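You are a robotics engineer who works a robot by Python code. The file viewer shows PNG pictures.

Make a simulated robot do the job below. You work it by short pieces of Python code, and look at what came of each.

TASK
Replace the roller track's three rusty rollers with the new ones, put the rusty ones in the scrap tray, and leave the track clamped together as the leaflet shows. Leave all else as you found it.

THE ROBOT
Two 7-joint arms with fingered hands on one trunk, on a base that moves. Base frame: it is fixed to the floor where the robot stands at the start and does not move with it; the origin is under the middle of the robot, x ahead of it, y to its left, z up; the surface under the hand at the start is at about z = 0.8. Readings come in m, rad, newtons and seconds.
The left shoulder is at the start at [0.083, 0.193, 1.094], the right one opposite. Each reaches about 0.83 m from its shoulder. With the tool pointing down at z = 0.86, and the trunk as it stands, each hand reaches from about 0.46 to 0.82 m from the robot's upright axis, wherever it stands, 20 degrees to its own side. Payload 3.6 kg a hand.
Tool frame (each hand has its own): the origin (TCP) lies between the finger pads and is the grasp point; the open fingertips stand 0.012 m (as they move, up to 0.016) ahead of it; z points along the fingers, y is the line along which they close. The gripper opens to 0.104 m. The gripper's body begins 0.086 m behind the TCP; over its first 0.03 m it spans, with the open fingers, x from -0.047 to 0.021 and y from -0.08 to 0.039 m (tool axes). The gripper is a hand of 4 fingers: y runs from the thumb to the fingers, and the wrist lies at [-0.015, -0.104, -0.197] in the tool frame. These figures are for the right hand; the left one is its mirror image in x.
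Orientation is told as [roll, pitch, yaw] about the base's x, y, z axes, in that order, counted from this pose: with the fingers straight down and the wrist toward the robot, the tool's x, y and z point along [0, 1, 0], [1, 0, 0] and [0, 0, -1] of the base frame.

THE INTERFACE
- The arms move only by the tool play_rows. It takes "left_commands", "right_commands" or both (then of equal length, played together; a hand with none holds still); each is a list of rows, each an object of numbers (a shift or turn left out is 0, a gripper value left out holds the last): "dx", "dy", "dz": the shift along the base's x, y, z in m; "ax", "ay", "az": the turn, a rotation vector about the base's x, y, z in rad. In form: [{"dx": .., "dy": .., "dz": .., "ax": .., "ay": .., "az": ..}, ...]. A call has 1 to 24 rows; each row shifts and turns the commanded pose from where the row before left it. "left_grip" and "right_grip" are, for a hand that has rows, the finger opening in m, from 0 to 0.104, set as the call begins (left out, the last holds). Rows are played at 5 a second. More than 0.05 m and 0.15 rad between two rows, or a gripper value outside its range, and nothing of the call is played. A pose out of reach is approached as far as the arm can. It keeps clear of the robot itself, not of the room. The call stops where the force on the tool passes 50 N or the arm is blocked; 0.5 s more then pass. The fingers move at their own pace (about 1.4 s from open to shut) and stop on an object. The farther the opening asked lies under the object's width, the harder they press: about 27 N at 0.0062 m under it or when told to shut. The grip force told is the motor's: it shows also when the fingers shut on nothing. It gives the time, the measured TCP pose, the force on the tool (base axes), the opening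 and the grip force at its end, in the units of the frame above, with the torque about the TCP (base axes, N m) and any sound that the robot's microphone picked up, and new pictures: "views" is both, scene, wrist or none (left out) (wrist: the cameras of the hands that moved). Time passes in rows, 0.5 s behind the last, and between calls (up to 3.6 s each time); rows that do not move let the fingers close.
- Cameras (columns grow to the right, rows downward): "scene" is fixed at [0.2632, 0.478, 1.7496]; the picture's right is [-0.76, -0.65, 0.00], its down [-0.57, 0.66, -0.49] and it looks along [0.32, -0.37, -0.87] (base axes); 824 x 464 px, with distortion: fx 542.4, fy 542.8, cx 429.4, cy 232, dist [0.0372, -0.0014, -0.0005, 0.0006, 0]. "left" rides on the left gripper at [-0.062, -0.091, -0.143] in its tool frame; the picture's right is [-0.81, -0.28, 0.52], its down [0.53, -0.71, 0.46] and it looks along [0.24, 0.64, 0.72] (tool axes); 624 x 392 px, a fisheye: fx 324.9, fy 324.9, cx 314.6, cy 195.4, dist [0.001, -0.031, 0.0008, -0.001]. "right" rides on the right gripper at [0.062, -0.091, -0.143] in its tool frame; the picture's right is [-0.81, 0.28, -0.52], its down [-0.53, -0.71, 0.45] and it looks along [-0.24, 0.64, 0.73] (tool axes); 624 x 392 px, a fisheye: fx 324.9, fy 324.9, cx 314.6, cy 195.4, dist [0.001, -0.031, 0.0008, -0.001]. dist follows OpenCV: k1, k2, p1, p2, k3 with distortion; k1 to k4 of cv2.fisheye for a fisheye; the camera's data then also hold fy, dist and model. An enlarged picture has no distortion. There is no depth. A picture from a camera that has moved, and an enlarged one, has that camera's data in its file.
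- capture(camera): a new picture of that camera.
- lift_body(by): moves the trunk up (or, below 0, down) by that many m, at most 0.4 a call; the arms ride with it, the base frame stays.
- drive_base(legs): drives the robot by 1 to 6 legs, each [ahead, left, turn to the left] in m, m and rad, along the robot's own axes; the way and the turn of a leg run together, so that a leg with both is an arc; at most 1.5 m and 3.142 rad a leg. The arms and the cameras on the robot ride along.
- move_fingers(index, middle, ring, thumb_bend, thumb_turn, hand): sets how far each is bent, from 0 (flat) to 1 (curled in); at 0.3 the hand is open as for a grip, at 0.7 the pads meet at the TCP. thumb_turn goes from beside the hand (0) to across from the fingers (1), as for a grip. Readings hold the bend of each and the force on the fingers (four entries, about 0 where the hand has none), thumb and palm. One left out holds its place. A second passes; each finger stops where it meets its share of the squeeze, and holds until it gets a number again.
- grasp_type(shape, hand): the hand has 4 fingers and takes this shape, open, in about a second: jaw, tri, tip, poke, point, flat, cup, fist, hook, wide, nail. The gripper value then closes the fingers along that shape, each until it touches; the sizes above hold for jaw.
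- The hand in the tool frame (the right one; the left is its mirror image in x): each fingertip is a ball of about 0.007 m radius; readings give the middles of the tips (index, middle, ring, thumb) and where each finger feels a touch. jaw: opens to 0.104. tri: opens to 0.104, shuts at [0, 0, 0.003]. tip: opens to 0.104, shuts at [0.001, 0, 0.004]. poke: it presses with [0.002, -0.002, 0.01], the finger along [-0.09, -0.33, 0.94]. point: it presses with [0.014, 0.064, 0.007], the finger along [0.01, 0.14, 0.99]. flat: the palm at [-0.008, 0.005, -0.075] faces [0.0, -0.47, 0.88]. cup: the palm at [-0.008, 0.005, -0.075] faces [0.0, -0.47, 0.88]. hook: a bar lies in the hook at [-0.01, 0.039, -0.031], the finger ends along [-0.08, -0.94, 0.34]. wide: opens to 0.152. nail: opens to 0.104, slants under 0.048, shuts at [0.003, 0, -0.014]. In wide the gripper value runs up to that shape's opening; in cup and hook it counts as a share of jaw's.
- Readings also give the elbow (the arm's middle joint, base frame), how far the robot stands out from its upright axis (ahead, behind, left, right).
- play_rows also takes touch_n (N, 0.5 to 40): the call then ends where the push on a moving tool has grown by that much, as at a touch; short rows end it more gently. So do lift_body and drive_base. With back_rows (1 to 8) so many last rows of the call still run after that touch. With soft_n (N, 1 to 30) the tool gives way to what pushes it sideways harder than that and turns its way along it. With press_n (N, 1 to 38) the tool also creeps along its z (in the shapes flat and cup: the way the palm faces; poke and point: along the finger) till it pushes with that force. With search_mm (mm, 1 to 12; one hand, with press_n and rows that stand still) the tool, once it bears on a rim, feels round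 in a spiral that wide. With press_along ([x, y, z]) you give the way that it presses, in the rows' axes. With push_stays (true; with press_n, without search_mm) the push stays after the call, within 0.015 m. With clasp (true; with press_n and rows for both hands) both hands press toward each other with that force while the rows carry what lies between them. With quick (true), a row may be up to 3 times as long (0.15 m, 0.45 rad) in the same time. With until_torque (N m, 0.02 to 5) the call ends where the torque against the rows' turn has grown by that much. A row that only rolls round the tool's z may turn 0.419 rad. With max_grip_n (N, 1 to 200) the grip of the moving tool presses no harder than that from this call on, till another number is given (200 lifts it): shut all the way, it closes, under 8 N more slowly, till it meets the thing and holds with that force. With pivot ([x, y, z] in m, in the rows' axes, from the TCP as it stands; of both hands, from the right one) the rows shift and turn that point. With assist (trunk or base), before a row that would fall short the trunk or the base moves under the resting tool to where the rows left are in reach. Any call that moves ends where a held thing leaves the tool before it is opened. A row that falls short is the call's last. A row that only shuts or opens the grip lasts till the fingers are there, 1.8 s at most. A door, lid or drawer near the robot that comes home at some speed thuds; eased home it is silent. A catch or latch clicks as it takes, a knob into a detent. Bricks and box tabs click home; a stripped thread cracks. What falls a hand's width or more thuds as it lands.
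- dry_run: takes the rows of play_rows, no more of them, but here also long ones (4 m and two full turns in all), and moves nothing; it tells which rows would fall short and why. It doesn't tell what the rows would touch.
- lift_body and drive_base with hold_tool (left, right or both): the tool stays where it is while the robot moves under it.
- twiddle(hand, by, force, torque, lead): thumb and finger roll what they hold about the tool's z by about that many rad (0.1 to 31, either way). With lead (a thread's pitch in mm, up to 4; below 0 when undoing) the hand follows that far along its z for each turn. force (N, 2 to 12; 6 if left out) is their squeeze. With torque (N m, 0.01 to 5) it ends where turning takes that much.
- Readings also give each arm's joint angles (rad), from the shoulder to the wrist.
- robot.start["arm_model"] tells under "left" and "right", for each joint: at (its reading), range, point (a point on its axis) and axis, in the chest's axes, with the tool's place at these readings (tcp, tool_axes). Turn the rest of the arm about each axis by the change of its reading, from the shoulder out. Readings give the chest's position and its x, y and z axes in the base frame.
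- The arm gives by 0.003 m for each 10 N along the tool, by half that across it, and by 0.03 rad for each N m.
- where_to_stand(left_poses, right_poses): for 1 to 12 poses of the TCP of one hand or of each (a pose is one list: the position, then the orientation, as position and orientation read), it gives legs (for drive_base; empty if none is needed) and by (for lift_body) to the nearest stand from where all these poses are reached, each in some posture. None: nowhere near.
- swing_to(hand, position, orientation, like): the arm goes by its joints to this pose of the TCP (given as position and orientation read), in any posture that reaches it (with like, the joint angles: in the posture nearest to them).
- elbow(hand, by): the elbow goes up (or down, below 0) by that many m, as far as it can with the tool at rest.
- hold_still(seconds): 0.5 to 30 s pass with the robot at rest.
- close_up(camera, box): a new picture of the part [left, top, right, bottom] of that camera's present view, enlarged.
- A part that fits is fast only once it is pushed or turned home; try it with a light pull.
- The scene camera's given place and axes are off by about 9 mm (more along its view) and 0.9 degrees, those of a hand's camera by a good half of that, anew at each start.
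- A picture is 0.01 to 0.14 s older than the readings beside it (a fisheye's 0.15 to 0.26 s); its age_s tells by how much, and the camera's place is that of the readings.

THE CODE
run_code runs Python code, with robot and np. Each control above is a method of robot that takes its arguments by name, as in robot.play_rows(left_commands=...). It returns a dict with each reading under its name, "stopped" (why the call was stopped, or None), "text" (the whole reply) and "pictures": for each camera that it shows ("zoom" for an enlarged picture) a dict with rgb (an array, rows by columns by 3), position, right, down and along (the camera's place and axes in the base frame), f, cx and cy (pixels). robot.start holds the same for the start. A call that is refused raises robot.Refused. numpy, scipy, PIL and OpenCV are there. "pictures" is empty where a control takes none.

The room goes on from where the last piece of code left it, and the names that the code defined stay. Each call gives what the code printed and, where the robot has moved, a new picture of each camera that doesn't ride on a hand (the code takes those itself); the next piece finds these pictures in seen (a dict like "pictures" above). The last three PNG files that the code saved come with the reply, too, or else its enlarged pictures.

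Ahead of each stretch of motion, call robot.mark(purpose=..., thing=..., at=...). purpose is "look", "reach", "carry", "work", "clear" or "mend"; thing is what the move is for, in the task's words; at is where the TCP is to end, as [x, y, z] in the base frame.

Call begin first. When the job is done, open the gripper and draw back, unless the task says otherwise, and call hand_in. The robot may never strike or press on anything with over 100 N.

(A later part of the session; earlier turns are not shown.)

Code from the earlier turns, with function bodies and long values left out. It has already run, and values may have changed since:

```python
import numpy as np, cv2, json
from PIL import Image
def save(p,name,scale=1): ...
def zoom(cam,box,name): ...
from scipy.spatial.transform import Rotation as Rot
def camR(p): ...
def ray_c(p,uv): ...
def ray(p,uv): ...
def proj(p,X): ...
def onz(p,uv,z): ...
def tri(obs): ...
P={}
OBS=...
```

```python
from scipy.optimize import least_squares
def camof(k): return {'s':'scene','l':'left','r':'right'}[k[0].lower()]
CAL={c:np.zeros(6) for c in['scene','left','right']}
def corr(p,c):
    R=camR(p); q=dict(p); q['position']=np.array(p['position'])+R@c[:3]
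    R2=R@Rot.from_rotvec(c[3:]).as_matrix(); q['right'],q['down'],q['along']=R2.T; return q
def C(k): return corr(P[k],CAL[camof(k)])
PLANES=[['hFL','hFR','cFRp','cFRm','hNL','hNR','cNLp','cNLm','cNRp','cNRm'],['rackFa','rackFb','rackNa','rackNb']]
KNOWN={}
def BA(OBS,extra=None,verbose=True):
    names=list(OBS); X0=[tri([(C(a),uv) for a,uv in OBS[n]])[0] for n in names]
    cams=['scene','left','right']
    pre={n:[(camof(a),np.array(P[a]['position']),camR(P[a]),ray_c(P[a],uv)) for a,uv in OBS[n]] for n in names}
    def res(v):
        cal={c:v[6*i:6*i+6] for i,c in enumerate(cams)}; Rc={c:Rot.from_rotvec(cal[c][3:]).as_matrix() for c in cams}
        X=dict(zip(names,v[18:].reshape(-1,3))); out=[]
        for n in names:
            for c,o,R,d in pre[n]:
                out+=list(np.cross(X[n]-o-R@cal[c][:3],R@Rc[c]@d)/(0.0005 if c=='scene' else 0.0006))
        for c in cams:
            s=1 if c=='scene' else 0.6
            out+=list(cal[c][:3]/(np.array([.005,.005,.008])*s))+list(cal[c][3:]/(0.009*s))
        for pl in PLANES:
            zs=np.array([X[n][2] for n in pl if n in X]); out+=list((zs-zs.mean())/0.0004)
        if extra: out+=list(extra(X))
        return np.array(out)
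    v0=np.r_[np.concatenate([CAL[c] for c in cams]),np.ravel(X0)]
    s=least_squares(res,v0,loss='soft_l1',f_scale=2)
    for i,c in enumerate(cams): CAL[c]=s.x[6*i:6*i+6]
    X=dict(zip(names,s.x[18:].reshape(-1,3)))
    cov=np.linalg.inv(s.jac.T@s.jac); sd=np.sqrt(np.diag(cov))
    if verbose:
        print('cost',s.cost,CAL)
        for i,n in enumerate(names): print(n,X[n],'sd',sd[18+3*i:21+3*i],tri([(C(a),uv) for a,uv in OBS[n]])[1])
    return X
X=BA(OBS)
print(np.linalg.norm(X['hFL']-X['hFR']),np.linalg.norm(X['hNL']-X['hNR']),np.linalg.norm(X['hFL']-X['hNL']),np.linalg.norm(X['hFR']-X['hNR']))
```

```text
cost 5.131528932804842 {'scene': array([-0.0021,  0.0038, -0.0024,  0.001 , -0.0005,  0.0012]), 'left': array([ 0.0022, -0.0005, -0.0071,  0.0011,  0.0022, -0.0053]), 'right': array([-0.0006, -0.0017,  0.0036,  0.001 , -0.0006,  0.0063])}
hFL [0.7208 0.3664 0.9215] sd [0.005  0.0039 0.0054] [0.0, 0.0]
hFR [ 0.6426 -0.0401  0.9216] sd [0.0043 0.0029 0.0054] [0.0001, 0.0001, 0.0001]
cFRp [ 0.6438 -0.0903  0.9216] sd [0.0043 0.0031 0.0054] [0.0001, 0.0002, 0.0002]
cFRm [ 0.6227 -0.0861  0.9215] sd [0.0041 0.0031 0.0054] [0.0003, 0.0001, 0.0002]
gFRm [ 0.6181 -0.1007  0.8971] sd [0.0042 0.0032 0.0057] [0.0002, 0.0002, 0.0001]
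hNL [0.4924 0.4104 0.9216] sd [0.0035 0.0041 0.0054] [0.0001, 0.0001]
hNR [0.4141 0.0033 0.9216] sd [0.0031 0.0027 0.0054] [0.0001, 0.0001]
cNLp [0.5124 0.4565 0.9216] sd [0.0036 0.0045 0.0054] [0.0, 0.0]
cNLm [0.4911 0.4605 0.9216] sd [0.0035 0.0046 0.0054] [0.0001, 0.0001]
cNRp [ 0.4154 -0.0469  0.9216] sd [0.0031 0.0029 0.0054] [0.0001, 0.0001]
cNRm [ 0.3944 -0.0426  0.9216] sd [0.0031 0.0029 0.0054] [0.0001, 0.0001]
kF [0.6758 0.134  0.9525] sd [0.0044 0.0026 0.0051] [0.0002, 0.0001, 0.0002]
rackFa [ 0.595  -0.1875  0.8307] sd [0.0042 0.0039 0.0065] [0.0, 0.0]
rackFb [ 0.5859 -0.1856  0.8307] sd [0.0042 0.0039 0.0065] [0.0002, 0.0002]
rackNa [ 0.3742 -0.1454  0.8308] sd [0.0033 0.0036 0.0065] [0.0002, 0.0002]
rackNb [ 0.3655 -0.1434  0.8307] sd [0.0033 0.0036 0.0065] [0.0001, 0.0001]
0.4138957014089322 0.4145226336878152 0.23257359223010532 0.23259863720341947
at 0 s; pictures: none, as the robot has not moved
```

```python
def setframe(X):
    global O,U,V,ZB,YAW
    O=(X['hFL']+X['hFR']+X['hNL']+X['hNR'])/4; ZB=O[2]
    U=(X['hFL']-X['hFR'])+(X['hNL']-X['hNR']); U[2]=0; U/=np.linalg.norm(U); V=np.array([U[1],-U[0],0]); YAW=np.arctan2(V[1],V[0])
    O=np.array([O[0],O[1],0])
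setframe(X)
def T(p): p=np.array(p)-O; return np.array([p@V,p@U,p[2]])   # (v,u,z)
def W(v,u,z): return O+v*V+u*U+np.array([0,0,z])
print(O,U,V,YAW,ZB)
for k in X: print(k,T(X[k]))
def onplane(k,uv,axis,val):
    o,d=ray(C(k),uv); o2=T(o); d2=np.array([d@V,d@U,d[2]]); i='vuz'.index(axis); return o2+d2*(val-o2[i])/d2[i]
print('bar L corners',onplane('s1',(204,152),'z',ZB),onplane('s1',(246,215),'z',ZB))
vm=T(X['cFRm'])[0]
print('bar bottom',onplane('r1',(351,442),'v',vm),onplane('s1',(273,249),'v',vm),onplane('s3',(442,159),'v',vm))
zs=0.8975
print('strip top',[onplane('r1',uv,'z',zs) for uv in[(409,506),(505,413)]],[onplane('s1',uv,'z',zs) for uv in[(177,218),(226,290)]],[onplane('s2',uv,'z',zs) for uv in[(256,258),(310,336)]])
vs=onplane('r1',(409,506),'z',zs)[0]
print('strip bottom',onplane('r1',(399,522),'v',vs),onplane('s1',(236,304),'v',vs))
print('near knob',onplane('l5',(np.mean([254,382,435,362,222,133,148]),np.mean([148,206,322,403,381,286,182])),'z',X['kF'][2]))
print('knob corners',[onplane('l5',uv,'z',X['kF'][2]-0.001) for uv in [(254,148),(382,206),(435,322),(362,403),(222,381),(133,286),(148,182)]])
def ortho(k,z,vr,ur,res=0.001):
    vs=np.arange(vr[1],vr[0],-res); us=np.arange(ur[1],ur[0],-res)
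    G=O+vs[:,None,None]*V+us[None,:,None]*U+np.array([0,0,z])
    uv=proj(C(k),G.reshape(-1,3)).reshape(len(vs),len(us),2).astype(np.float32)
    return cv2.remap(P[k]['rgb'],uv[...,0],uv[...,1],cv2.INTER_CUBIC)
def grid(im,vr,ur,res,step=0.1):
    im=np.ascontiguousarray(im)
    for v in np.arange(np.ceil(vr[0]/step)*step,vr[1],step):
        y=int(round((vr[1]-v)/res)); cv2.line(im,(0,y),(im.shape[1],y),(255,255,0),1); cv2.putText(im,'%.3f'%v,(0,y-2),0,0.4,(255,0,0),1)
    for u in np.arange(np.ceil(ur[0]/step)*step,ur[1],step):
        x=int(round((ur[1]-u)/res)); cv2.line(im,(x,0),(x,im.shape[0]),(255,255,0),1); cv2.putText(im,'%.3f'%u,(x+2,12),0,0.4,(255,0,0),1)
    return im
vr=(-0.35,0.6);ur=(-0.8,0.75)
Image.fromarray(grid(ortho('S0',0.805,vr,ur,0.00125),vr,ur,0.00125)).save('a.png')
```

```text
[0.5675 0.185  0.    ] [0.1888 0.982  0.    ] [ 0.982  -0.1888  0.    ] -0.18997361190527523 0.921593952360507
hFL [0.1163 0.207  0.9215]
hFR [ 0.1163 -0.2069  0.9216]
cFRp [ 0.1269 -0.256   0.9216]
cFRm [ 0.1054 -0.2558  0.9215]
gFRm [ 0.1037 -0.271   0.8971]
hNL [-0.1163  0.2072  0.9216]
hNR [-0.1163 -0.2073  0.9216]
cNLp [-0.1054  0.2562  0.9216]
cNLm [-0.127   0.2562  0.9216]
cNRp [-0.1056 -0.2565  0.9216]
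cNRm [-0.127  -0.2562  0.9216]
kF [ 0.116  -0.0297  0.9525]
rackFa [ 0.0973 -0.3606  0.8307]
rackFb [ 0.0881 -0.3604  0.8307]
rackNa [-0.1275 -0.3609  0.8308]
rackNb [-0.1363 -0.3606  0.8307]
bar L corners [0.1271 0.2559 0.9216] [0.1053 0.256  0.9216]
bar bottom [ 0.1054 -0.2561  0.8996] [0.1054 0.2558 0.8988] [ 0.1054 -0.2565  0.8975]
strip top [array([ 0.1038, -0.271 ,  0.8975]), array([ 0.129 , -0.2709,  0.8975])] [array([0.129 , 0.2709, 0.8975]), array([0.1036, 0.2707, 0.8975])] [array([-0.1037,  0.2709,  0.8975]), array([-0.1292,  0.2704,  0.8975])]
strip bottom [ 0.1038 -0.2708  0.8891] [0.1038 0.2709 0.888 ]
near knob [-0.1168 -0.0296  0.9525]
knob corners [array([-0.0979, -0.0362,  0.9515]), array([-0.11  , -0.0481,  0.9515]), array([-0.1267, -0.0458,  0.9515]), array([-0.1354, -0.0314,  0.9515]), array([-0.1296, -0.0153,  0.9515]), array([-0.1143, -0.0097,  0.9515]), array([-0.0995, -0.0193,  0.9515])]
at 0 s; pictures: a.png
```

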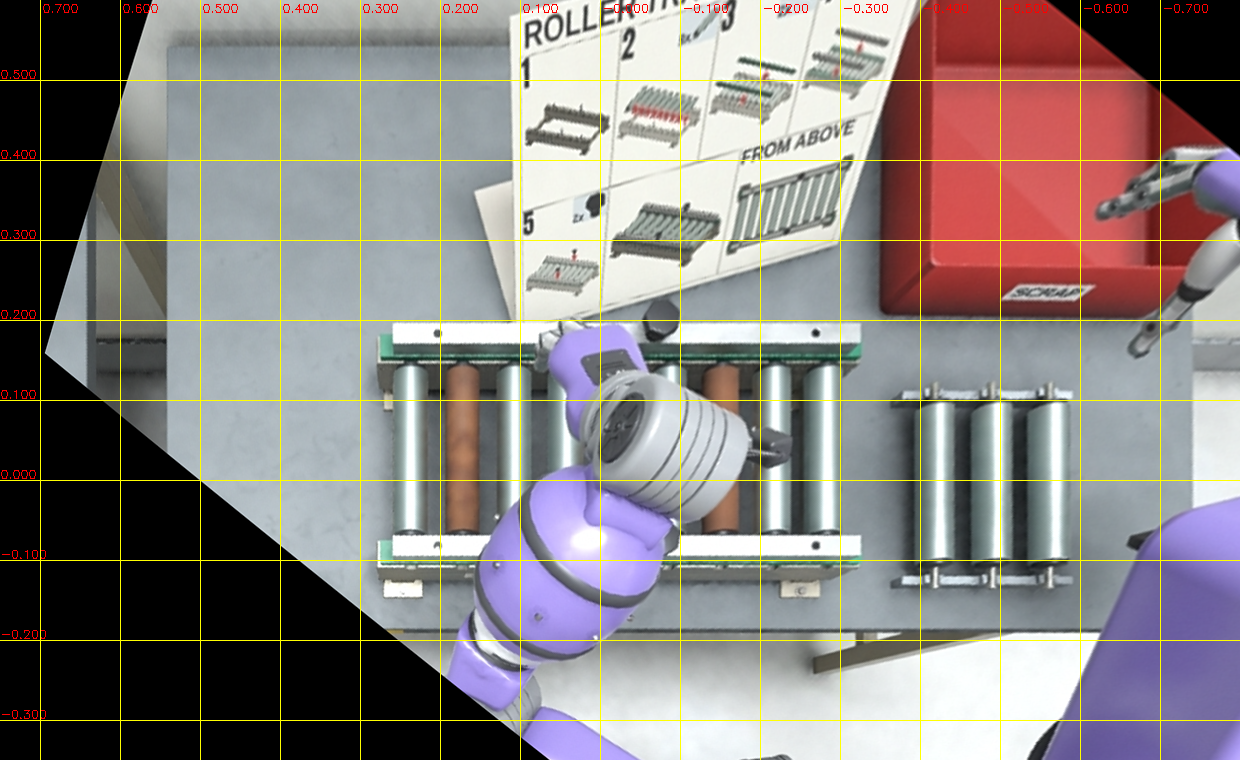

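```python
def linefit_cyl(edges):
    # edges: list of (pic,uv) silhouette points of a cylinder along v ; returns u,z,r
    rs=[]
    for k,uv in edges:
        o,d=ray(C(k),uv); o=T(o); d=np.array([d@V,d@U,d[2]]); n=np.array([-d[2],d[1]]); n/=np.linalg.norm(n); rs.append((o[1:],n))
    return rs
def cyl(edges,x0):
    rs=linefit_cyl(edges)
    s=least_squares(lambda x:[abs((x[:2]-o)@n)-x[2] for o,n in rs],x0); return s.x,s.fun
# rightmost roller
print(cyl([('s3',(375,297)),('s3',(540,452)),('s3',(468,209)),('s3',(722,455)),('r1',(100,385)),('r1',(0,462)),('r1',(270,541)),('r1',(178,622)),('l1',(365,380)),('l1',(620,546)),('l1',(230,478)),('l1',(415,620))],[-0.2368,0.884,0.019]))
# first new roller
print(cyl([('s6',(280,343)),('s6',(403,457)),('s6',(352,263)),('s6',(570,458)),('r4',(190,225)),('r4',(3,483)),('r4',(326,318)),('r4',(137,620))],[-0.40,0.835,0.019]))
for u in ['rail top corners']:
    print([onplane('r1',uv,'z',0.8885) for uv in[(405,543),(514,434)]],[onplane('s2',uv,'z',0.8885) for uv in[(248,268),(309,357),(401,280),(447,243),(584,140),(627,104)]])
print('notch far',[onplane('r1',uv,'z',0.8885) for uv in[(203,385),(271,438)]])
print('holes',[onplane('s2',uv,'z',ZB) for uv in[(453,121),(491,121),(472,102),(472,140)]])
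print('rack bottom',onplane('s6',(201,367),'u',-0.3604),onplane('s4',(677,161),'u',-0.3606))
print('axle ends',[onplane('s6',uv,'z',0.835) for uv in[(250,246),(382,158),(511,72)]],onplane('s4',(799,67),'z',0.835),onplane('r4',(337,150),'z',0.836),onplane('r2',(496,286),'z',0.835),onplane('r2',(581,336),'z',0.835))
P['s7']=zoom('scene',[385,0,600,135],'a.png')
P['s8']=zoom('scene',[585,150,680,235],'b.png')
P['r5']=zoom('right',[235,105,445,365],'c.png')
```

```text
(array([-0.2365,  0.8822,  0.0194]), array([-0.0009, -0.0024,  0.0001, -0.0007,  0.0002,  0.0004,  0.0004, -0.    , -0.    ,  0.0002,  0.0023,  0.0004]))
(array([-0.3949,  0.8373,  0.0192]), array([-0.0005,  0.0004,  0.0005, -0.0006, -0.    ,  0.0002, -0.0001,  0.0002]))
[array([ 0.1017, -0.2742,  0.8885]), array([ 0.1312, -0.2738,  0.8885])] [array([-0.1019,  0.2743,  0.8885]), array([-0.1311,  0.2739,  0.8885]), array([-0.1297,  0.2442,  0.8885]), array([-0.1294,  0.2293,  0.8885]), array([-0.1298,  0.1851,  0.8885]), array([-0.1291,  0.1703,  0.8885])]
notch far [array([ 0.1013, -0.2292,  0.8885]), array([ 0.1014, -0.2442,  0.8885])]
holes [array([-0.1132,  0.211 ,  0.9216]), array([-0.1194,  0.2032,  0.9216]), array([-0.1122,  0.2043,  0.9216]), array([-0.1204,  0.2098,  0.9216])]
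rack bottom [ 0.0878 -0.3604  0.8087] [-0.1368 -0.3606  0.8093]
axle ends [array([ 0.1053, -0.3967,  0.835 ]), array([ 0.1052, -0.4654,  0.835 ]), array([ 0.1051, -0.535 ,  0.835 ])] [-0.1431 -0.3971  0.835 ] [ 0.1047 -0.3945  0.836 ] [-0.144  -0.3966  0.835 ] [-0.1435 -0.4662  0.835 ]
at 0 s; pictures: a.png, b.png, c.png
```

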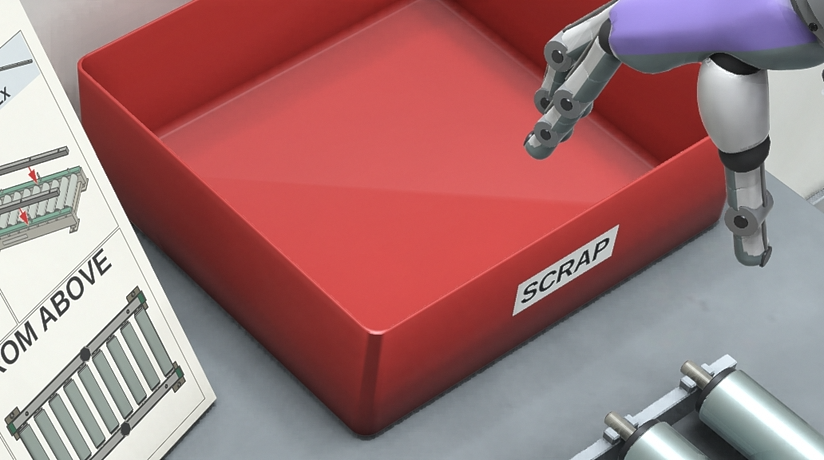

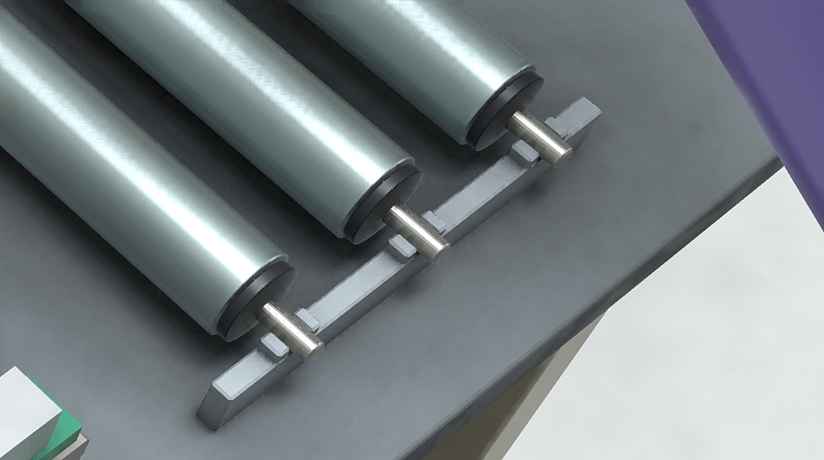

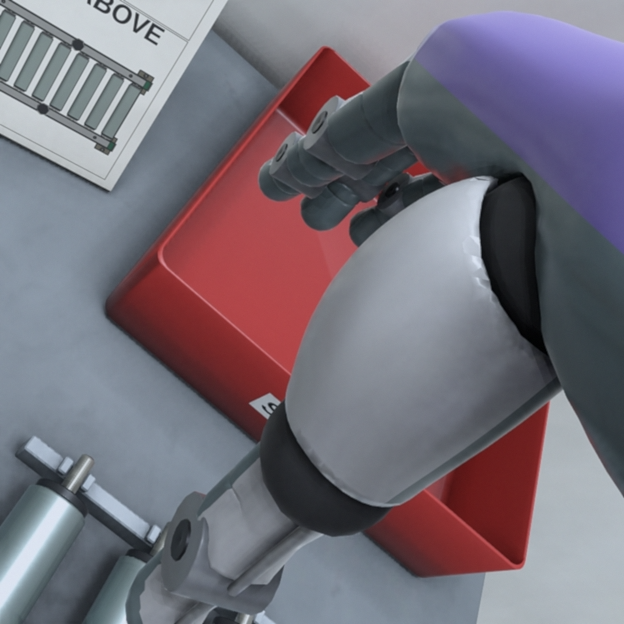

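```python
def triT(obs):
    x,e=tri([(C(a),uv) for a,uv in obs]); return T(x),e
print('tray top near-left',triT([('s7',(376,333)),('r5',(160,253)),('l1',(440,50))]))
print('tray top far-left',triT([('s7',(80,62)),('r5',(327,46))]))
zt=triT([('s7',(376,333)),('r5',(160,253)),('l1',(440,50))])[0][2]
print('tray top near-right',onplane('r5',(523,568),'z',zt))
print('tray bottom',triT([('s7',(366,437)),('r5',(106,312))]),onplane('s7',(157,136),'z',0.812),onplane('s7',(661,163),'z',0.812))
print('leaflet br',triT([('s7',(215,401)),('r5',(110,191)),('l1',(83,250))]))
print('leaflet tl',triT([('S0',(213.5,126.5)),('L0',(261,41.5))]))
print('leaflet tr',onplane('R0',(348,37),'z',triT([('S0',(213.5,126.5)),('L0',(261,41.5))])[0][2]))
print('leaflet back foot',onplane('S0',(243,200),'z',0.809),'bl',onplane('L0',(364,168),'z',0.809))
print('table',onplane('S0',(23,243),'z',0.809),onplane('S0',(125,462),'z',0.809),onplane('S0',(350,462),'z',0.809),onplane('S0',(700,180),'z',0.809))
AM=robot.start['arm_model']
R0=np.array([[0,1,0],[1,0,0],[0,0,-1.]]).T
def Rof(rpy): return Rot.from_euler('xyz',rpy).as_matrix()@R0
def rpyof(R): return Rot.from_matrix(R@R0.T).as_euler('xyz')
def fk(h,q,allp=False):
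    m=AM[h]; R=np.eye(3); t=np.zeros(3); pts=[];axs=[]
    for i in range(7):
        a=np.array(m['axis'][i]); a=a/np.linalg.norm(a); p=np.array(m['point'][i])
        pts.append(R@p+t); axs.append(R@a)
        Ri=Rot.from_rotvec(a*(q[i]-m['at'][i])).as_matrix()
        t=R@(p-Ri@p)+t; R=R@Ri
    tp=R@np.array(m['tcp'])+t; tR=R@np.array(m['tool_axes']).T
    return (tp,tR,np.array(pts),np.array(axs)) if allp else (tp,tR)
def chest(rd): return np.array(rd['chest position']),np.array(rd['chest axes']).T
cp,cR=chest(robot.start)
for h in['left','right']:
    tp,tR,pts,_=fk(h,robot.start[h+'_joint angles'],True); print(cp+cR@tp,rpyof(cR@tR)); print(pts@cR.T+cp)
```

```text
tray top near-left (array([ 0.2047, -0.3464,  0.9067]), [0.0012, 0.0015, 0.0007])
tray top far-left (array([ 0.5085, -0.3505,  0.9084]), [0.0001, 0.0001])
tray top near-right [ 0.202  -0.6766  0.9067]
tray bottom (array([ 0.2048, -0.3499,  0.8081]), [0.0002, 0.0002]) [ 0.509  -0.4137  0.812 ] [ 0.2623 -0.6793  0.812 ]
leaflet br (array([ 0.2888, -0.2914,  0.8106]), [0.0008, 0.0009, 0.0006])
leaflet tl (array([0.318 , 0.146 , 1.0684]), [0.001, 0.001])
leaflet tr [ 0.4304 -0.2493  1.0684]
leaflet back foot [0.3626 0.1556 0.809 ] bl [0.2213 0.1175 0.809 ]
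table [0.5355 0.535  0.809 ] [0.0361 0.542  0.809 ] [-0.188   0.2647  0.809 ] [-0.1889 -0.618   0.809 ]
[0.5228 0.2865 1.096 ] [ 0.0006  0.0014 -0.0013]
[[0.0826 0.1255 1.0935]
 [0.0826 0.1935 1.0935]
 [0.1412 0.2646 1.0771]
 [0.2944 0.4222 1.0615]
 [0.3492 0.3964 1.1367]
 [0.4187 0.3015 1.2934]
 [0.4517 0.3015 1.2493]]
[ 0.5525 -0.1793  1.1179] [ 0.0006 -0.0022  0.0009]
[[ 0.0826 -0.1237  1.0935]
 [ 0.0826 -0.1917  1.0935]
 [ 0.1531 -0.2531  1.0972]
 [ 0.3314 -0.3795  1.1251]
 [ 0.385  -0.3309  1.1891]
 [ 0.4477 -0.1945  1.315 ]
 [ 0.4809 -0.1945  1.2711]]
at 0 s; pictures: none, as the robot has not moved
```

```python
def pose(v,u,z,yaw=0): return [float(x) for x in W(v,u,z)]+[0,0,float((YAW+np.radians(yaw)+np.pi)%(2*np.pi)-np.pi)]
for yaw in (90,-90):
  for uu in (0.34,0.45):
    r_=robot.where_to_stand(left_poses=[pose(-0.116,-0.03,0.9),pose(-0.116,-0.03,1.0),pose(0.116,-0.03,0.9),pose(0.09,uu,0.82,yaw),pose(0.09,uu,0.97,yaw)])
    print(yaw,uu,r_['text'])
for yaw in (90,-90):
    r_=robot.where_to_stand(right_poses=[pose(0,0.1776,0.88,yaw),pose(0,0.1776,0.98,yaw),pose(0,-0.118,0.88,yaw),pose(-0.02,-0.535,0.835,yaw),pose(0.35,-0.45,0.835,yaw),pose(0.35,-0.45,0.96,yaw)])
    print(yaw,r_['text'])
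def ik(h,p,R,q0,cp,cR,w=0.02):
    lo,hi=np.array(AM[h]['range']).T; pc=cR.T@(p-cp); Rc=cR.T@R; q=np.clip(np.array(q0,float),lo+1e-3,hi-1e-3); mid=(lo+hi)/2; half=(hi-lo)/2
    for it in range(150):
        tp,tR,pts,ax=fk(h,q,True)
        e=np.r_[pc-tp,0.3*Rot.from_matrix(Rc@tR.T).as_rotvec()]
        J=np.vstack([np.cross(ax,tp-pts).T,0.3*ax.T])
        Jp=J.T@np.linalg.inv(J@J.T+1e-4*np.eye(6))
        g=-((q-mid)/half)**5*0.3*(it<130)
        dq=Jp@e+(np.eye(7)-Jp@J)@g
        dq*=min(1,0.3/max(1e-9,np.abs(dq).max())); q=np.clip(q+dq,lo,hi)
    return q,np.linalg.norm(e),np.min(np.minimum(q-lo,hi-q))
def chest_at(v,u,hd,dz=0):
    Rz=Rot.from_euler('z',YAW+np.radians(hd)).as_matrix(); return W(v,u,0)+Rz@(cp+[0,0,dz]),Rz@cR
print(T([0,0,0]))
```

```text
90 0.34 legs: [[0.15, 0.3, 0.0]]
by: 0.0
90 0.45 legs: [[0.15, 0.3, 0.0]]
by: 0.0
-90 0.34 legs: [[0.15, 0.375, 0.0], [0.0, 0.0, -0.262]]
by: 0.0
-90 0.45 legs: [[0.15, 0.45, 0.0], [0.0, 0.0, -0.524]]
by: 0.0
90 legs: [[0.3, -0.075, 0.0], [0.0, 0.0, 0.262]]
by: 0.1
-90 legs: [[0.3, 0.15, 0.0], [0.0, 0.0, 0.262]]
by: 0.1
[-0.5223 -0.2888  0.    ]
at 0 s; pictures: scene
```

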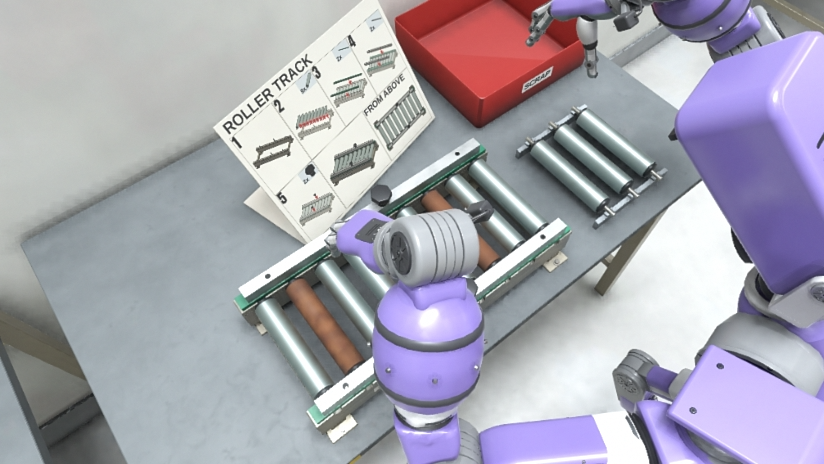

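```python
import time
def PR(v,u,z,yaw=0): return W(v,u,z),Rof([0,0,YAW+np.radians(yaw)])
def pathik(h,poses,cp_,cR_,q0):
    out=[];q=q0
    for ps in poses:
        q,e,m=ik(h,*PR(*ps),q,cp_,cR_); out.append('%s%.2f'%('' if e<1e-3 else 'X%d/'%(e*1000),m))
    return ' '.join(out)
qL=robot.start['left_joint angles'];qR=robot.start['right_joint angles']
t=time.time()
for (v,u,hd,dz) in [(-0.522,-0.289,10.9,0),(-0.52,-0.1,10.9,0),(-0.52,0.0,10.9,0),(-0.46,-0.1,10.9,0),(-0.46,0.0,10.9,0),(-0.52,0.1,0,0),(-0.46,0.05,0,0),(-0.46,-0.15,25,0),(-0.46,0.0,10.9,0.1)]:
    c_=chest_at(v,u,hd,dz)
    print((v,u,hd,dz),'| track',pathik('left',[(-0.116,-0.03,1.0,0),(-0.116,-0.03,0.9,0),(0.116,-0.03,0.9,0)],*c_,qL),
      '| +90',pathik('left',[(0.1,0.15,1.0,45),(0.09,0.34,0.95,90),(0.09,0.34,0.82,90),(0.09,0.44,0.82,90)],*c_,qL),
      '| -90',pathik('left',[(0.1,0.15,1.0,-45),(0.09,0.34,0.95,-90),(0.09,0.34,0.82,-90),(0.09,0.44,0.82,-90)],*c_,qL),
      '| 180',pathik('left',[(-0.116,0.0,1.0,-90),(-0.116,0.0,1.0,-135),(-0.116,0.0,1.0,-180),(-0.116,0.0,0.9,-180)],*c_,qL))
print(time.time()-t)
```

```text
(-0.522, -0.289, 10.9, 0) | track 0.16 0.09 0.77 | +90 0.48 X37/0.00 X40/0.00 X94/0.00 | -90 X11/0.35 X181/0.00 X198/0.00 X268/0.00 | 180 0.39 0.07 X6/0.00 0.04
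(-0.52, -0.1, 10.9, 0) | track 0.22 0.15 0.61 | +90 0.35 0.25 0.38 0.30 | -90 0.62 X68/0.08 X70/0.11 X123/0.11 | 180 0.58 0.29 0.02 0.16
(-0.52, 0.0, 10.9, 0) | track 0.38 0.36 0.33 | +90 0.32 0.19 0.29 0.38 | -90 0.68 X26/0.00 X29/0.00 X72/0.00 | 180 0.63 0.36 0.04 0.17
(-0.46, -0.1, 10.9, 0) | track 0.04 X20/0.00 0.60 | +90 0.29 0.19 0.31 0.43 | -90 0.65 X22/0.03 X24/0.07 X83/0.07 | 180 0.34 0.36 0.11 0.24
(-0.46, 0.0, 10.9, 0) | track 0.26 0.20 0.44 | +90 0.27 0.15 0.24 0.31 | -90 0.69 0.25 0.39 X24/0.13 | 180 0.40 0.44 0.15 0.27
(-0.52, 0.1, 0, 0) | track 0.33 0.36 0.31 | +90 0.25 0.12 0.21 0.25 | -90 0.69 0.34 0.49 0.22 | 180 0.63 0.44 0.08 0.21
(-0.46, 0.05, 0, 0) | track 0.29 0.23 0.52 | +90 0.21 0.07 0.18 0.23 | -90 0.69 0.36 0.52 0.35 | 180 0.32 0.50 0.20 0.33
(-0.46, -0.15, 25, 0) | track 0.13 0.06 0.50 | +90 0.40 0.30 0.42 X10/0.00 | -90 0.60 X83/0.05 X85/0.05 X144/0.05 | 180 0.55 0.27 0.03 0.16
(-0.46, 0.0, 10.9, 0.1) | track 0.20 0.25 0.43 | +90 0.33 0.22 0.29 0.40 | -90 0.82 0.36 0.38 X40/0.33 | 180 0.34 0.56 0.27 0.35
17.32302975654602
at 0 s; pictures: none, as the robot has not moved
```

```python
def PR(v,u,z,yaw=0,pitch=0):
    return W(v,u,z),Rot.from_euler('z',YAW+np.radians(yaw)).as_matrix()@Rot.from_euler('y',np.radians(pitch)).as_matrix()@R0
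for (v,u,hd,dz) in [(-0.52,-0.1,10.9,0),(-0.49,-0.1,10.9,0),(-0.49,-0.1,10.9,0.06),(-0.49,-0.1,0,0),(-0.49,-0.06,0,0),(-0.49,-0.06,0,0.06)]:
    c_=chest_at(v,u,hd,dz)
    print((v,u,hd,dz),'| track',pathik('left',[(-0.116,-0.03,1.0,0),(-0.116,-0.03,0.9,0),(0.116,-0.03,0.9,0)],*c_,qL),
      '| +90',pathik('left',[(0.1,0.15,1.0,45),(0.09,0.38,0.98,90),(0.09,0.38,0.82,90),(0.09,0.46,0.82,90)],*c_,qL),
      '| R rollers',pathik('right',[(0,-0.118,0.98,45),(0,-0.118,0.98,90),(0,-0.118,0.88,90),(0,0.178,0.98,90),(0,0.178,0.88,90)],*c_,qR),
      '| rack',pathik('right',[(0,-0.4,0.98,45),(-0.02,-0.395,0.97,90),(-0.02,-0.395,0.835,90),(-0.02,-0.535,0.835,90)],*c_,qR),
      '| tray',pathik('right',[(0.28,-0.5,0.96,0),(0.28,-0.5,0.835,0),(0.34,-0.5,0.835,0,-20),(0.38,-0.5,0.835,0,-30)],*c_,qR))
```

```text
(-0.52, -0.1, 10.9, 0) | track 0.22 0.15 0.61 | +90 0.35 0.27 0.44 X7/0.03 | R rollers 0.42 X174/0.00 X210/0.00 X150/0.00 X159/0.00 | rack X150/0.00 X353/0.00 X419/0.00 X670/0.00 | tray X96/0.00 X132/0.00 X217/0.00 X197/0.00
(-0.49, -0.1, 10.9, 0) | track 0.12 0.05 0.64 | +90 0.32 0.22 0.38 0.52 | R rollers 0.33 X146/0.00 X184/0.00 X107/0.00 X113/0.00 | rack X142/0.00 X334/0.00 X401/0.00 X580/0.00 | tray X138/0.00 X151/0.00 X229/0.00 X247/0.00
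(-0.49, -0.1, 10.9, 0.06) | track 0.06 0.07 0.67 | +90 0.37 0.28 0.46 0.52 | R rollers 0.29 X169/0.00 X207/0.00 X109/0.00 X126/0.00 | rack X158/0.00 X356/0.00 X441/0.00 X689/0.00 | tray X126/0.00 X125/0.00 X271/0.00 X260/0.00
(-0.49, -0.1, 0, 0) | track X3/0.00 X41/0.00 0.59 | +90 0.24 0.14 0.36 0.48 | R rollers 0.46 X171/0.00 X204/0.00 X170/0.00 X178/0.00 | rack X116/0.00 X335/0.00 X404/0.00 X611/0.00 | tray X113/0.00 X147/0.00 X241/0.10 X168/0.00
(-0.49, -0.06, 0, 0) | track 0.07 X4/0.00 0.57 | +90 0.24 0.11 0.31 0.41 | R rollers 0.36 X188/0.00 X226/0.00 X147/0.00 X158/0.00 | rack X154/0.00 X380/0.00 X443/0.00 X684/0.00 | tray X146/0.00 X183/0.02 X233/0.00 X354/0.04
(-0.49, -0.06, 0, 0.06) | track 0.00 0.01 0.62 | +90 0.29 0.18 0.38 0.50 | R rollers 0.41 X210/0.00 X251/0.00 X151/0.00 X175/0.00 | rack X172/0.00 X398/0.00 X483/0.00 X676/0.00 | tray X172/0.01 X224/0.10 X265/0.00 X255/0.00
at 0 s; pictures: none, as the robot has not moved
```

```python
def pathik(h,poses,cp_,cR_,q0,show=False):
    out=[];q=q0
    for ps in poses:
        q,e,m=ik(h,*PR(*ps),q,cp_,cR_); out.append('%s%.2f'%('' if e<1e-3 else 'X%d/'%(e*1000),m))
        if show: print('   ',ps,np.round(q,2),round(e,3))
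    return ' '.join(out)
qR2=np.array(qR)*[1,1,1,1,1,-1,1]+[0,0,0,0,np.pi,0,np.pi]
c_=chest_at(-0.5,-0.1,10.9,0)
print('present posture, -90')
pathik('right',[(0,-0.118,0.98,0),(0,-0.118,0.98,-45),(0,-0.118,0.98,-90),(0,-0.118,0.88,-90),(0,0.178,0.98,-90),(0,0.178,0.88,-90),(-0.02,-0.395,0.97,-90),(-0.02,-0.395,0.835,-90),(-0.02,-0.535,0.835,-90),(0.28,-0.5,0.96,-90),(0.28,-0.5,0.96,-45),(0.28,-0.5,0.96,0),(0.28,-0.5,0.835,0)],*c_,qR,True)
print('flipped, +90')
pathik('right',[(0,-0.118,0.98,0),(0,-0.118,0.98,45),(0,-0.118,0.98,90),(0,-0.118,0.88,90),(0,0.178,0.98,90),(0,0.178,0.88,90),(-0.02,-0.395,0.97,90),(-0.02,-0.395,0.835,90),(-0.02,-0.535,0.835,90),(0.28,-0.5,0.96,0),(0.28,-0.5,0.835,0),(0.28,-0.5,0.835,0,-20)],*c_,qR2,True)
```

```text
present posture, -90
    (0, -0.118, 0.98, 0) [ 2.42  0.77 -1.58  2.21 -1.95  1.63 -1.54] 0.0
    (0, -0.118, 0.98, -45) [ 2.65  0.47 -1.86  1.98 -1.62  1.83 -0.78] 0.0
    (0, -0.118, 0.98, -90) [ 2.68  0.28 -2.01  1.61 -1.2   1.94 -0.24] 0.0
    (0, -0.118, 0.88, -90) [ 2.47  0.28 -2.05  1.65 -1.35  1.82 -0.14] 0.0
    (0, 0.178, 0.98, -90) [ 2.44 -0.36 -1.85  0.45 -1.39  2.01 -0.45] 0.211
    (0, 0.178, 0.88, -90) [ 2.2  -0.39 -1.81  0.45 -1.58  2.01 -0.39] 0.219
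    (-0.02, -0.395, 0.97, -90) [ 2.88  1.15 -2.2   2.08 -1.66  2.01 -0.63] 0.012
    (-0.02, -0.395, 0.835, -90) [ 2.21  1.21 -1.86  2.09 -1.98  1.93 -0.52] 0.0
    (-0.02, -0.535, 0.835, -90) [ 1.64  1.53 -1.25  1.94 -2.19  1.78 -0.97] 0.0
    (0.28, -0.5, 0.96, -90) [ 2.26  0.44 -1.85  0.14 -1.98  1.51 -1.7 ] 0.055
    (0.28, -0.5, 0.96, -45) [ 2.28  0.56 -1.68  0.19 -1.9   1.14 -2.47] 0.001
    (0.28, -0.5, 0.96, 0) [ 2.25  0.72 -1.43  0.25 -1.56  1.07 -3.  ] 0.105
    (0.28, -0.5, 0.835, 0) [ 2.    0.67 -1.31  0.16 -1.5   0.88 -3.  ] 0.146
flipped, +90
    (0, -0.118, 0.98, 0) [ 2.37  0.77 -1.52  2.21  1.18 -1.67  1.58] 0.0
    (0, -0.118, 0.98, 45) [ 2.06  0.95 -1.17  2.15  1.35 -1.34  0.6 ] 0.0
    (0, -0.118, 0.98, 90) [ 1.97  0.88 -1.06  1.84  1.82 -1.37 -0.42] 0.0
    (0, -0.118, 0.88, 90) [ 1.73  0.9  -1.08  1.88  1.67 -1.22 -0.5 ] 0.0
    (0, 0.178, 0.98, 90) [ 2.11 -0.   -1.21  1.16  1.55 -1.26 -0.25] 0.0
    (0, 0.178, 0.88, 90) [ 1.92  0.02 -1.27  1.21  1.42 -1.14 -0.28] 0.0
    (-0.02, -0.395, 0.97, 90) [ 1.64  1.49 -0.79  1.67  2.16 -1.59 -1.13] 0.0
    (-0.02, -0.395, 0.835, 90) [ 1.02  1.48 -0.57  1.68  2.11 -1.28 -1.36] 0.0
    (-0.02, -0.535, 0.835, 90) [ 0.83  1.43 -0.25  1.19  2.08 -1.62 -1.72] 0.0
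    (0.28, -0.5, 0.96, 0) [ 2.1   0.68 -0.5   0.33  0.74 -1.21 -0.33] 0.011
    (0.28, -0.5, 0.835, 0) [ 1.97  0.62 -0.53  0.1   0.9  -0.92 -0.48] 0.013
    (0.28, -0.5, 0.835, 0, -20) [-1.15 -0.4  -2.47  0.03 -2.11  0.97 -3.  ] 1.68
at 0 s; pictures: none, as the robot has not moved
```

```python
LAST=None
def show(r,h=None):
    global LAST; LAST=r
    print('t',r['clock'],'stopped:',r['stopped'])
    for hh in ([h] if h else ['left','right']):
        if hh+'_position' in r:
            o=r[hh+'_orientation']; f=np.array(r[hh+'_force']); tq=np.array(r[hh+'_wrist_torque'])
            print(' ',hh,'vuz',T(r[hh+'_position']),'rpy(deg, track yaw)',np.round(np.degrees([o[0],o[1],o[2]-YAW]),2),'F vuz',np.round([f@V,f@U,f[2]],1),'Tq',np.round([tq@V,tq@U,tq[2]],2),'w',r[hh+'_gripper_width'],'gf',r[hh+'_grip_force'],'ff',r[hh+'_finger forces'],'q',r[hh+'_joint angles'])
    known=set(robot.start.keys())
    for k in r:
        if k not in known: print('  ',k,':',r[k])
robot.mark(purpose='reach',thing='near clamp knob',at=[float(x) for x in W(-0.1163,-0.0296,0.947)])
r_=robot.drive_base(legs=[[0.048,0.213,0.0]])
print(r_['text']); show(r_)
P['S1']=r_['pictures']['scene']
P['L1']=robot.capture(camera='left')['pictures']['left'];P['R1']=robot.capture(camera='right')['pictures']['right']
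def marks(k,pts,name,scale=1.5):
    im=cv2.resize(P[k]['rgb'],None,fx=scale,fy=scale,interpolation=cv2.INTER_CUBIC)
    if len(pts):
        for x,y in proj(C(k),np.array(pts)):
            if abs(x)<5000 and abs(y)<5000: cv2.drawMarker(im,(int(round((x+.5)*scale-.5)),int(round((y+.5)*scale-.5))),(255,0,0),cv2.MARKER_CROSS,9,1)
    Image.fromarray(im).save(name)
marks('L1',list(X.values()),'a.png');marks('R1',list(X.values()),'b.png')
```

```text
clock: 2.6
left_position: [0.5719, 0.4977, 1.0971]
left_orientation: [0.0, 0.0, -0.002]
left_force: [-0.1, 0.8, 0.2]
left_wrist_torque: [-0.01, 0.01, -0.02]
left_gripper_width: 0.1036
left_grip_force: 0.1
left_shape: jaw
left_bend: [0.3, 0.3, 0.3, 0.3, 0.97]
left_finger forces: [0.0, 0.1, 0.1, 0.0, 0.1, 0.0]
left_fingertips: [[-0.0053, 0.0579, 0.0034], [0.0103, 0.0588, 0.0041], [0.0284, 0.0607, 0.0002], [0.0, -0.0594, 0.0019]]
left_joint angles: [1.873, 0.862, -0.443, 1.861, 1.098, -2.011, 0.564]
left_elbow: [0.3438, 0.6351, 1.0605]
right_position: [0.6011, 0.0324, 1.1185]
right_orientation: [0.001, -0.002, -0.001]
right_force: [-0.7, 0.8, 1.3]
right_wrist_torque: [0.0, -0.04, 0.0]
right_gripper_width: 0.1036
right_grip_force: 0.0
right_shape: jaw
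right_bend: [0.3, 0.3, 0.3, 0.3, 0.97]
right_finger forces: [0.0, 0.1, 0.1, 0.0, 0.1, 0.0]
right_fingertips: [[0.0057, 0.0582, 0.003], [-0.0104, 0.0591, 0.003], [-0.0282, 0.059, -0.0004], [0.0004, -0.059, 0.0024]]
right_joint angles: [2.199, 0.716, -0.881, 1.763, -1.97, 1.897, -2.316]
right_elbow: [0.3793, -0.1687, 1.1258]
trunk travel left (down, up): [-0.325, 0.211]
robot x, y, heading: [0.0478, 0.2104, -0.001]
stands out: [0.628, 0.279, 0.499, 0.46]
chest position: [0.1132, 0.2132, 1.1047]
chest axes: [[0.839, -0.0008, -0.5442], [0.0014, 1.0, 0.0007], [0.5442, -0.0013, 0.839]]
t 2.6 stopped: None
  left vuz [-0.0547  0.3079  1.0971] rpy(deg, track yaw) [ 0.    0.   10.77] F vuz [-0.2  0.8  0.2] Tq [-0.01  0.01 -0.02] w 0.1036 gf 0.1 ff [0.0, 0.1, 0.1, 0.0, 0.1, 0.0] q [1.873, 0.862, -0.443, 1.861, 1.098, -2.011, 0.564]
  right vuz [ 0.0618 -0.1435  1.1185] rpy(deg, track yaw) [ 0.06 -0.11 10.83] F vuz [-0.8  0.7  1.3] Tq [ 0.01 -0.04  0.  ] w 0.1036 gf 0.0 ff [0.0, 0.1, 0.1, 0.0, 0.1, 0.0] q [2.199, 0.716, -0.881, 1.763, -1.97, 1.897, -2.316]
at 3 s; pictures: scene, a.png, b.png
```

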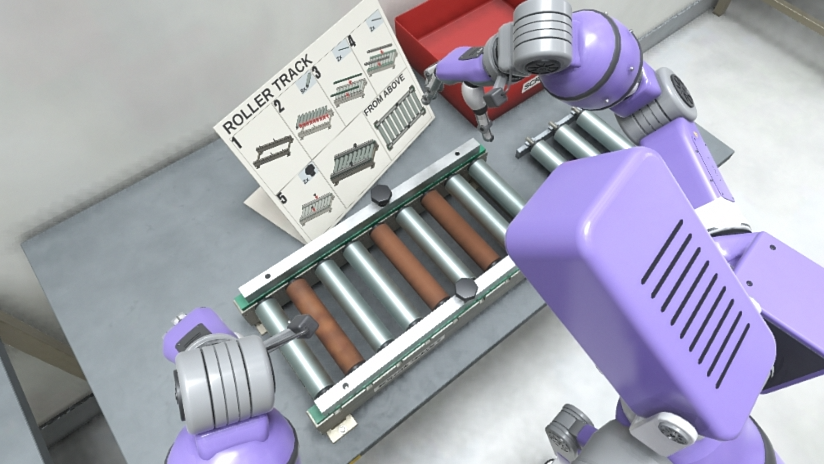

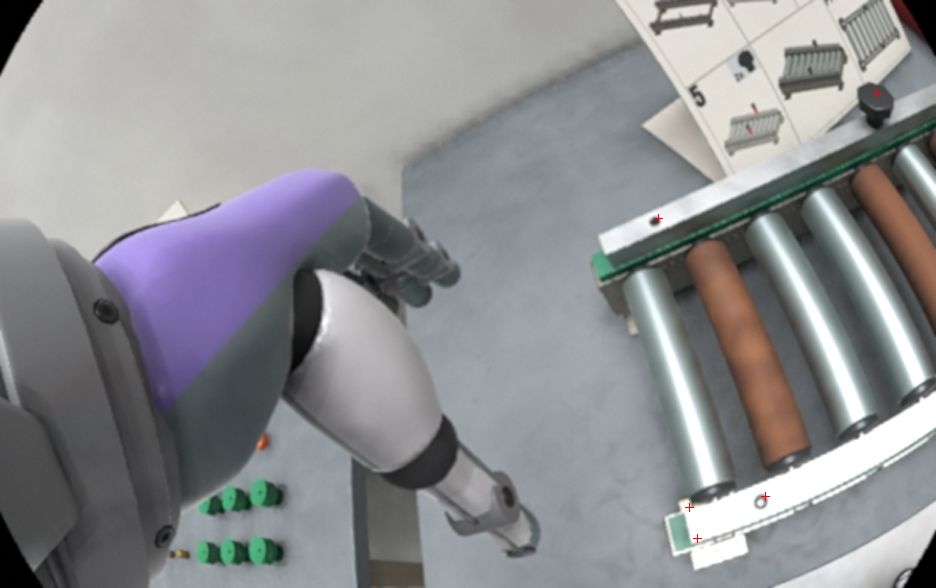

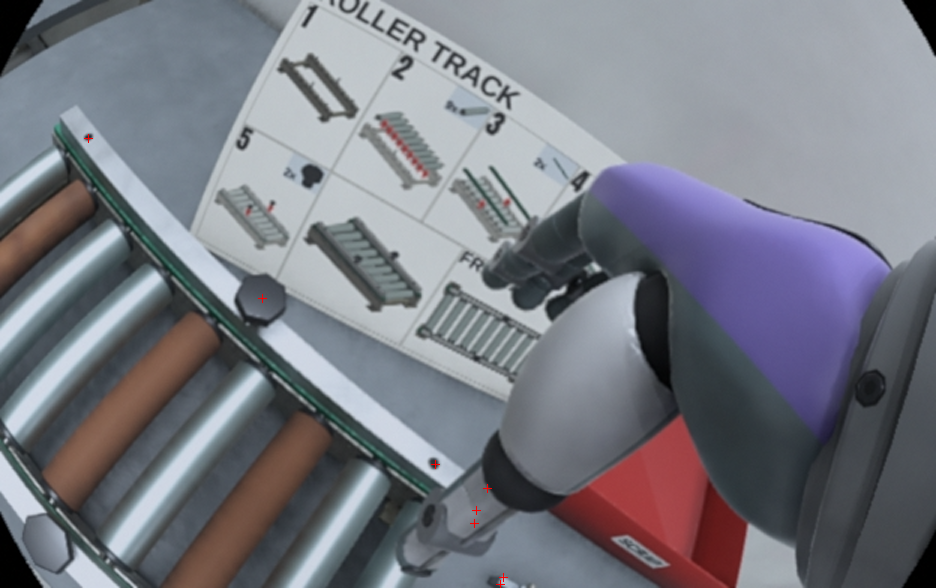

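```python
def zoomat(cam,k,pt,half,name,key=None):
    base=robot.capture(camera=cam)['pictures'][cam] if k is None else P[k]
    x,y=proj(corr(base,CAL[cam]),np.array(pt))[0]
    H,Wd=base['rgb'].shape[:2]; hx=half*(824/460 if cam=='scene' else 1)
    box=[int(max(0,x-hx)),int(max(0,y-half)),int(min(Wd,x+hx)),int(min(H,y+half))]
    p=zoom(cam,box,name)
    if key: P[key]=p
    return p
zoomat('scene','S1',W(-0.1163,-0.0296,0.93),35,'a.png','s9')
zoomat('left','L1',W(0.1163,0.23,0.92),38,'b.png','l6')
zoomat('left','L1',W(-0.1163,0.23,0.92),42,'c.png','l7');
```

```text
at 3 s; pictures: a.png, b.png, c.png
```

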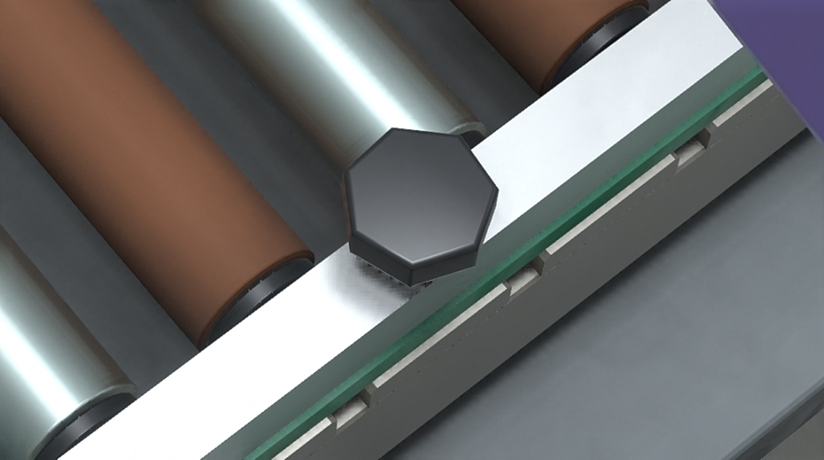

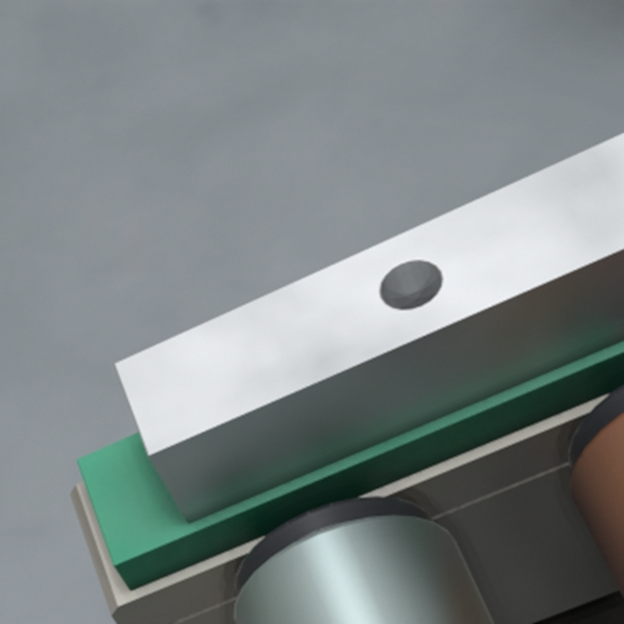

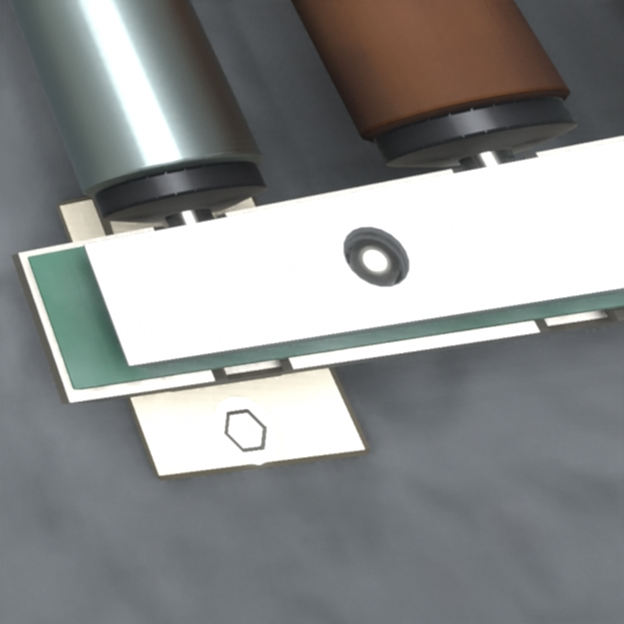

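```python
zoomat('right','R1',X['kF'],34,'a.png','r6')
zoomat('right','R1',X['hFR'],34,'b.png','r7')
zoomat('right','R1',X['hFL'],30,'c.png','r8');
```

```text
at 3 s; pictures: a.png, b.png, c.png
```

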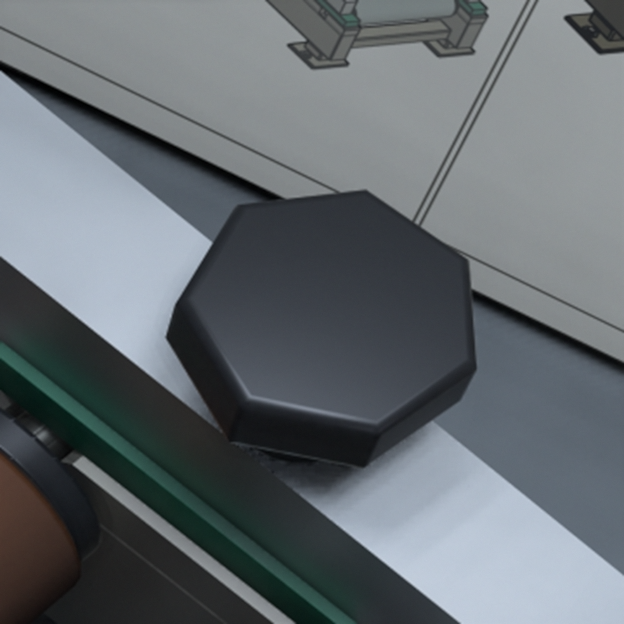

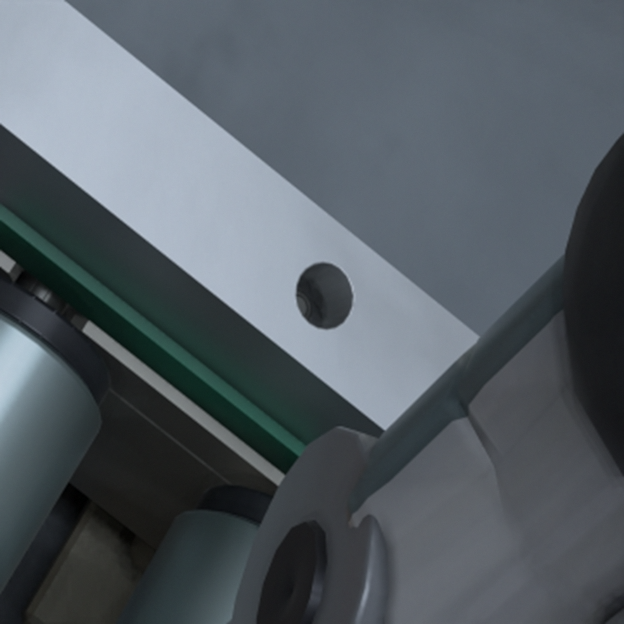

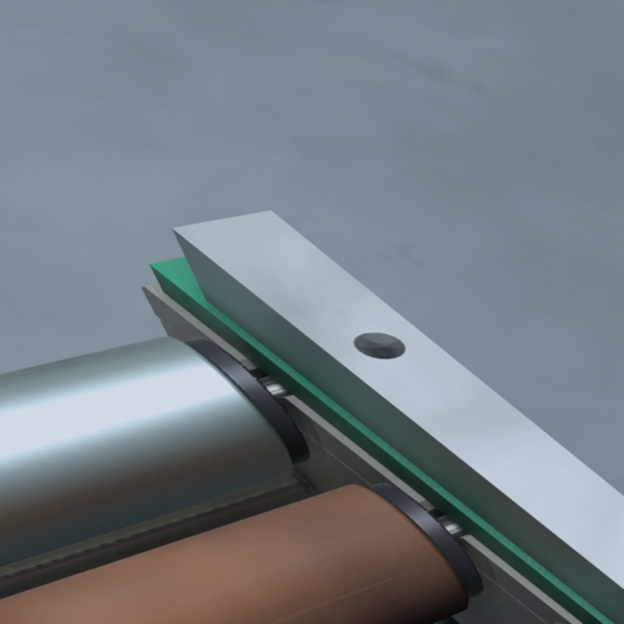

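```python
zoomat('left','L1',X['kF']-[0,0,0.01],26,'a.png','l8')
zoomat('scene','S1',W(-0.13,0.1,0.87),45,'b.png','s10')
zoomat('right','R1',W(-0.1163,-0.0296,0.9525),26,'c.png','r9');
```

```text
at 3 s; pictures: a.png, b.png, c.png
```

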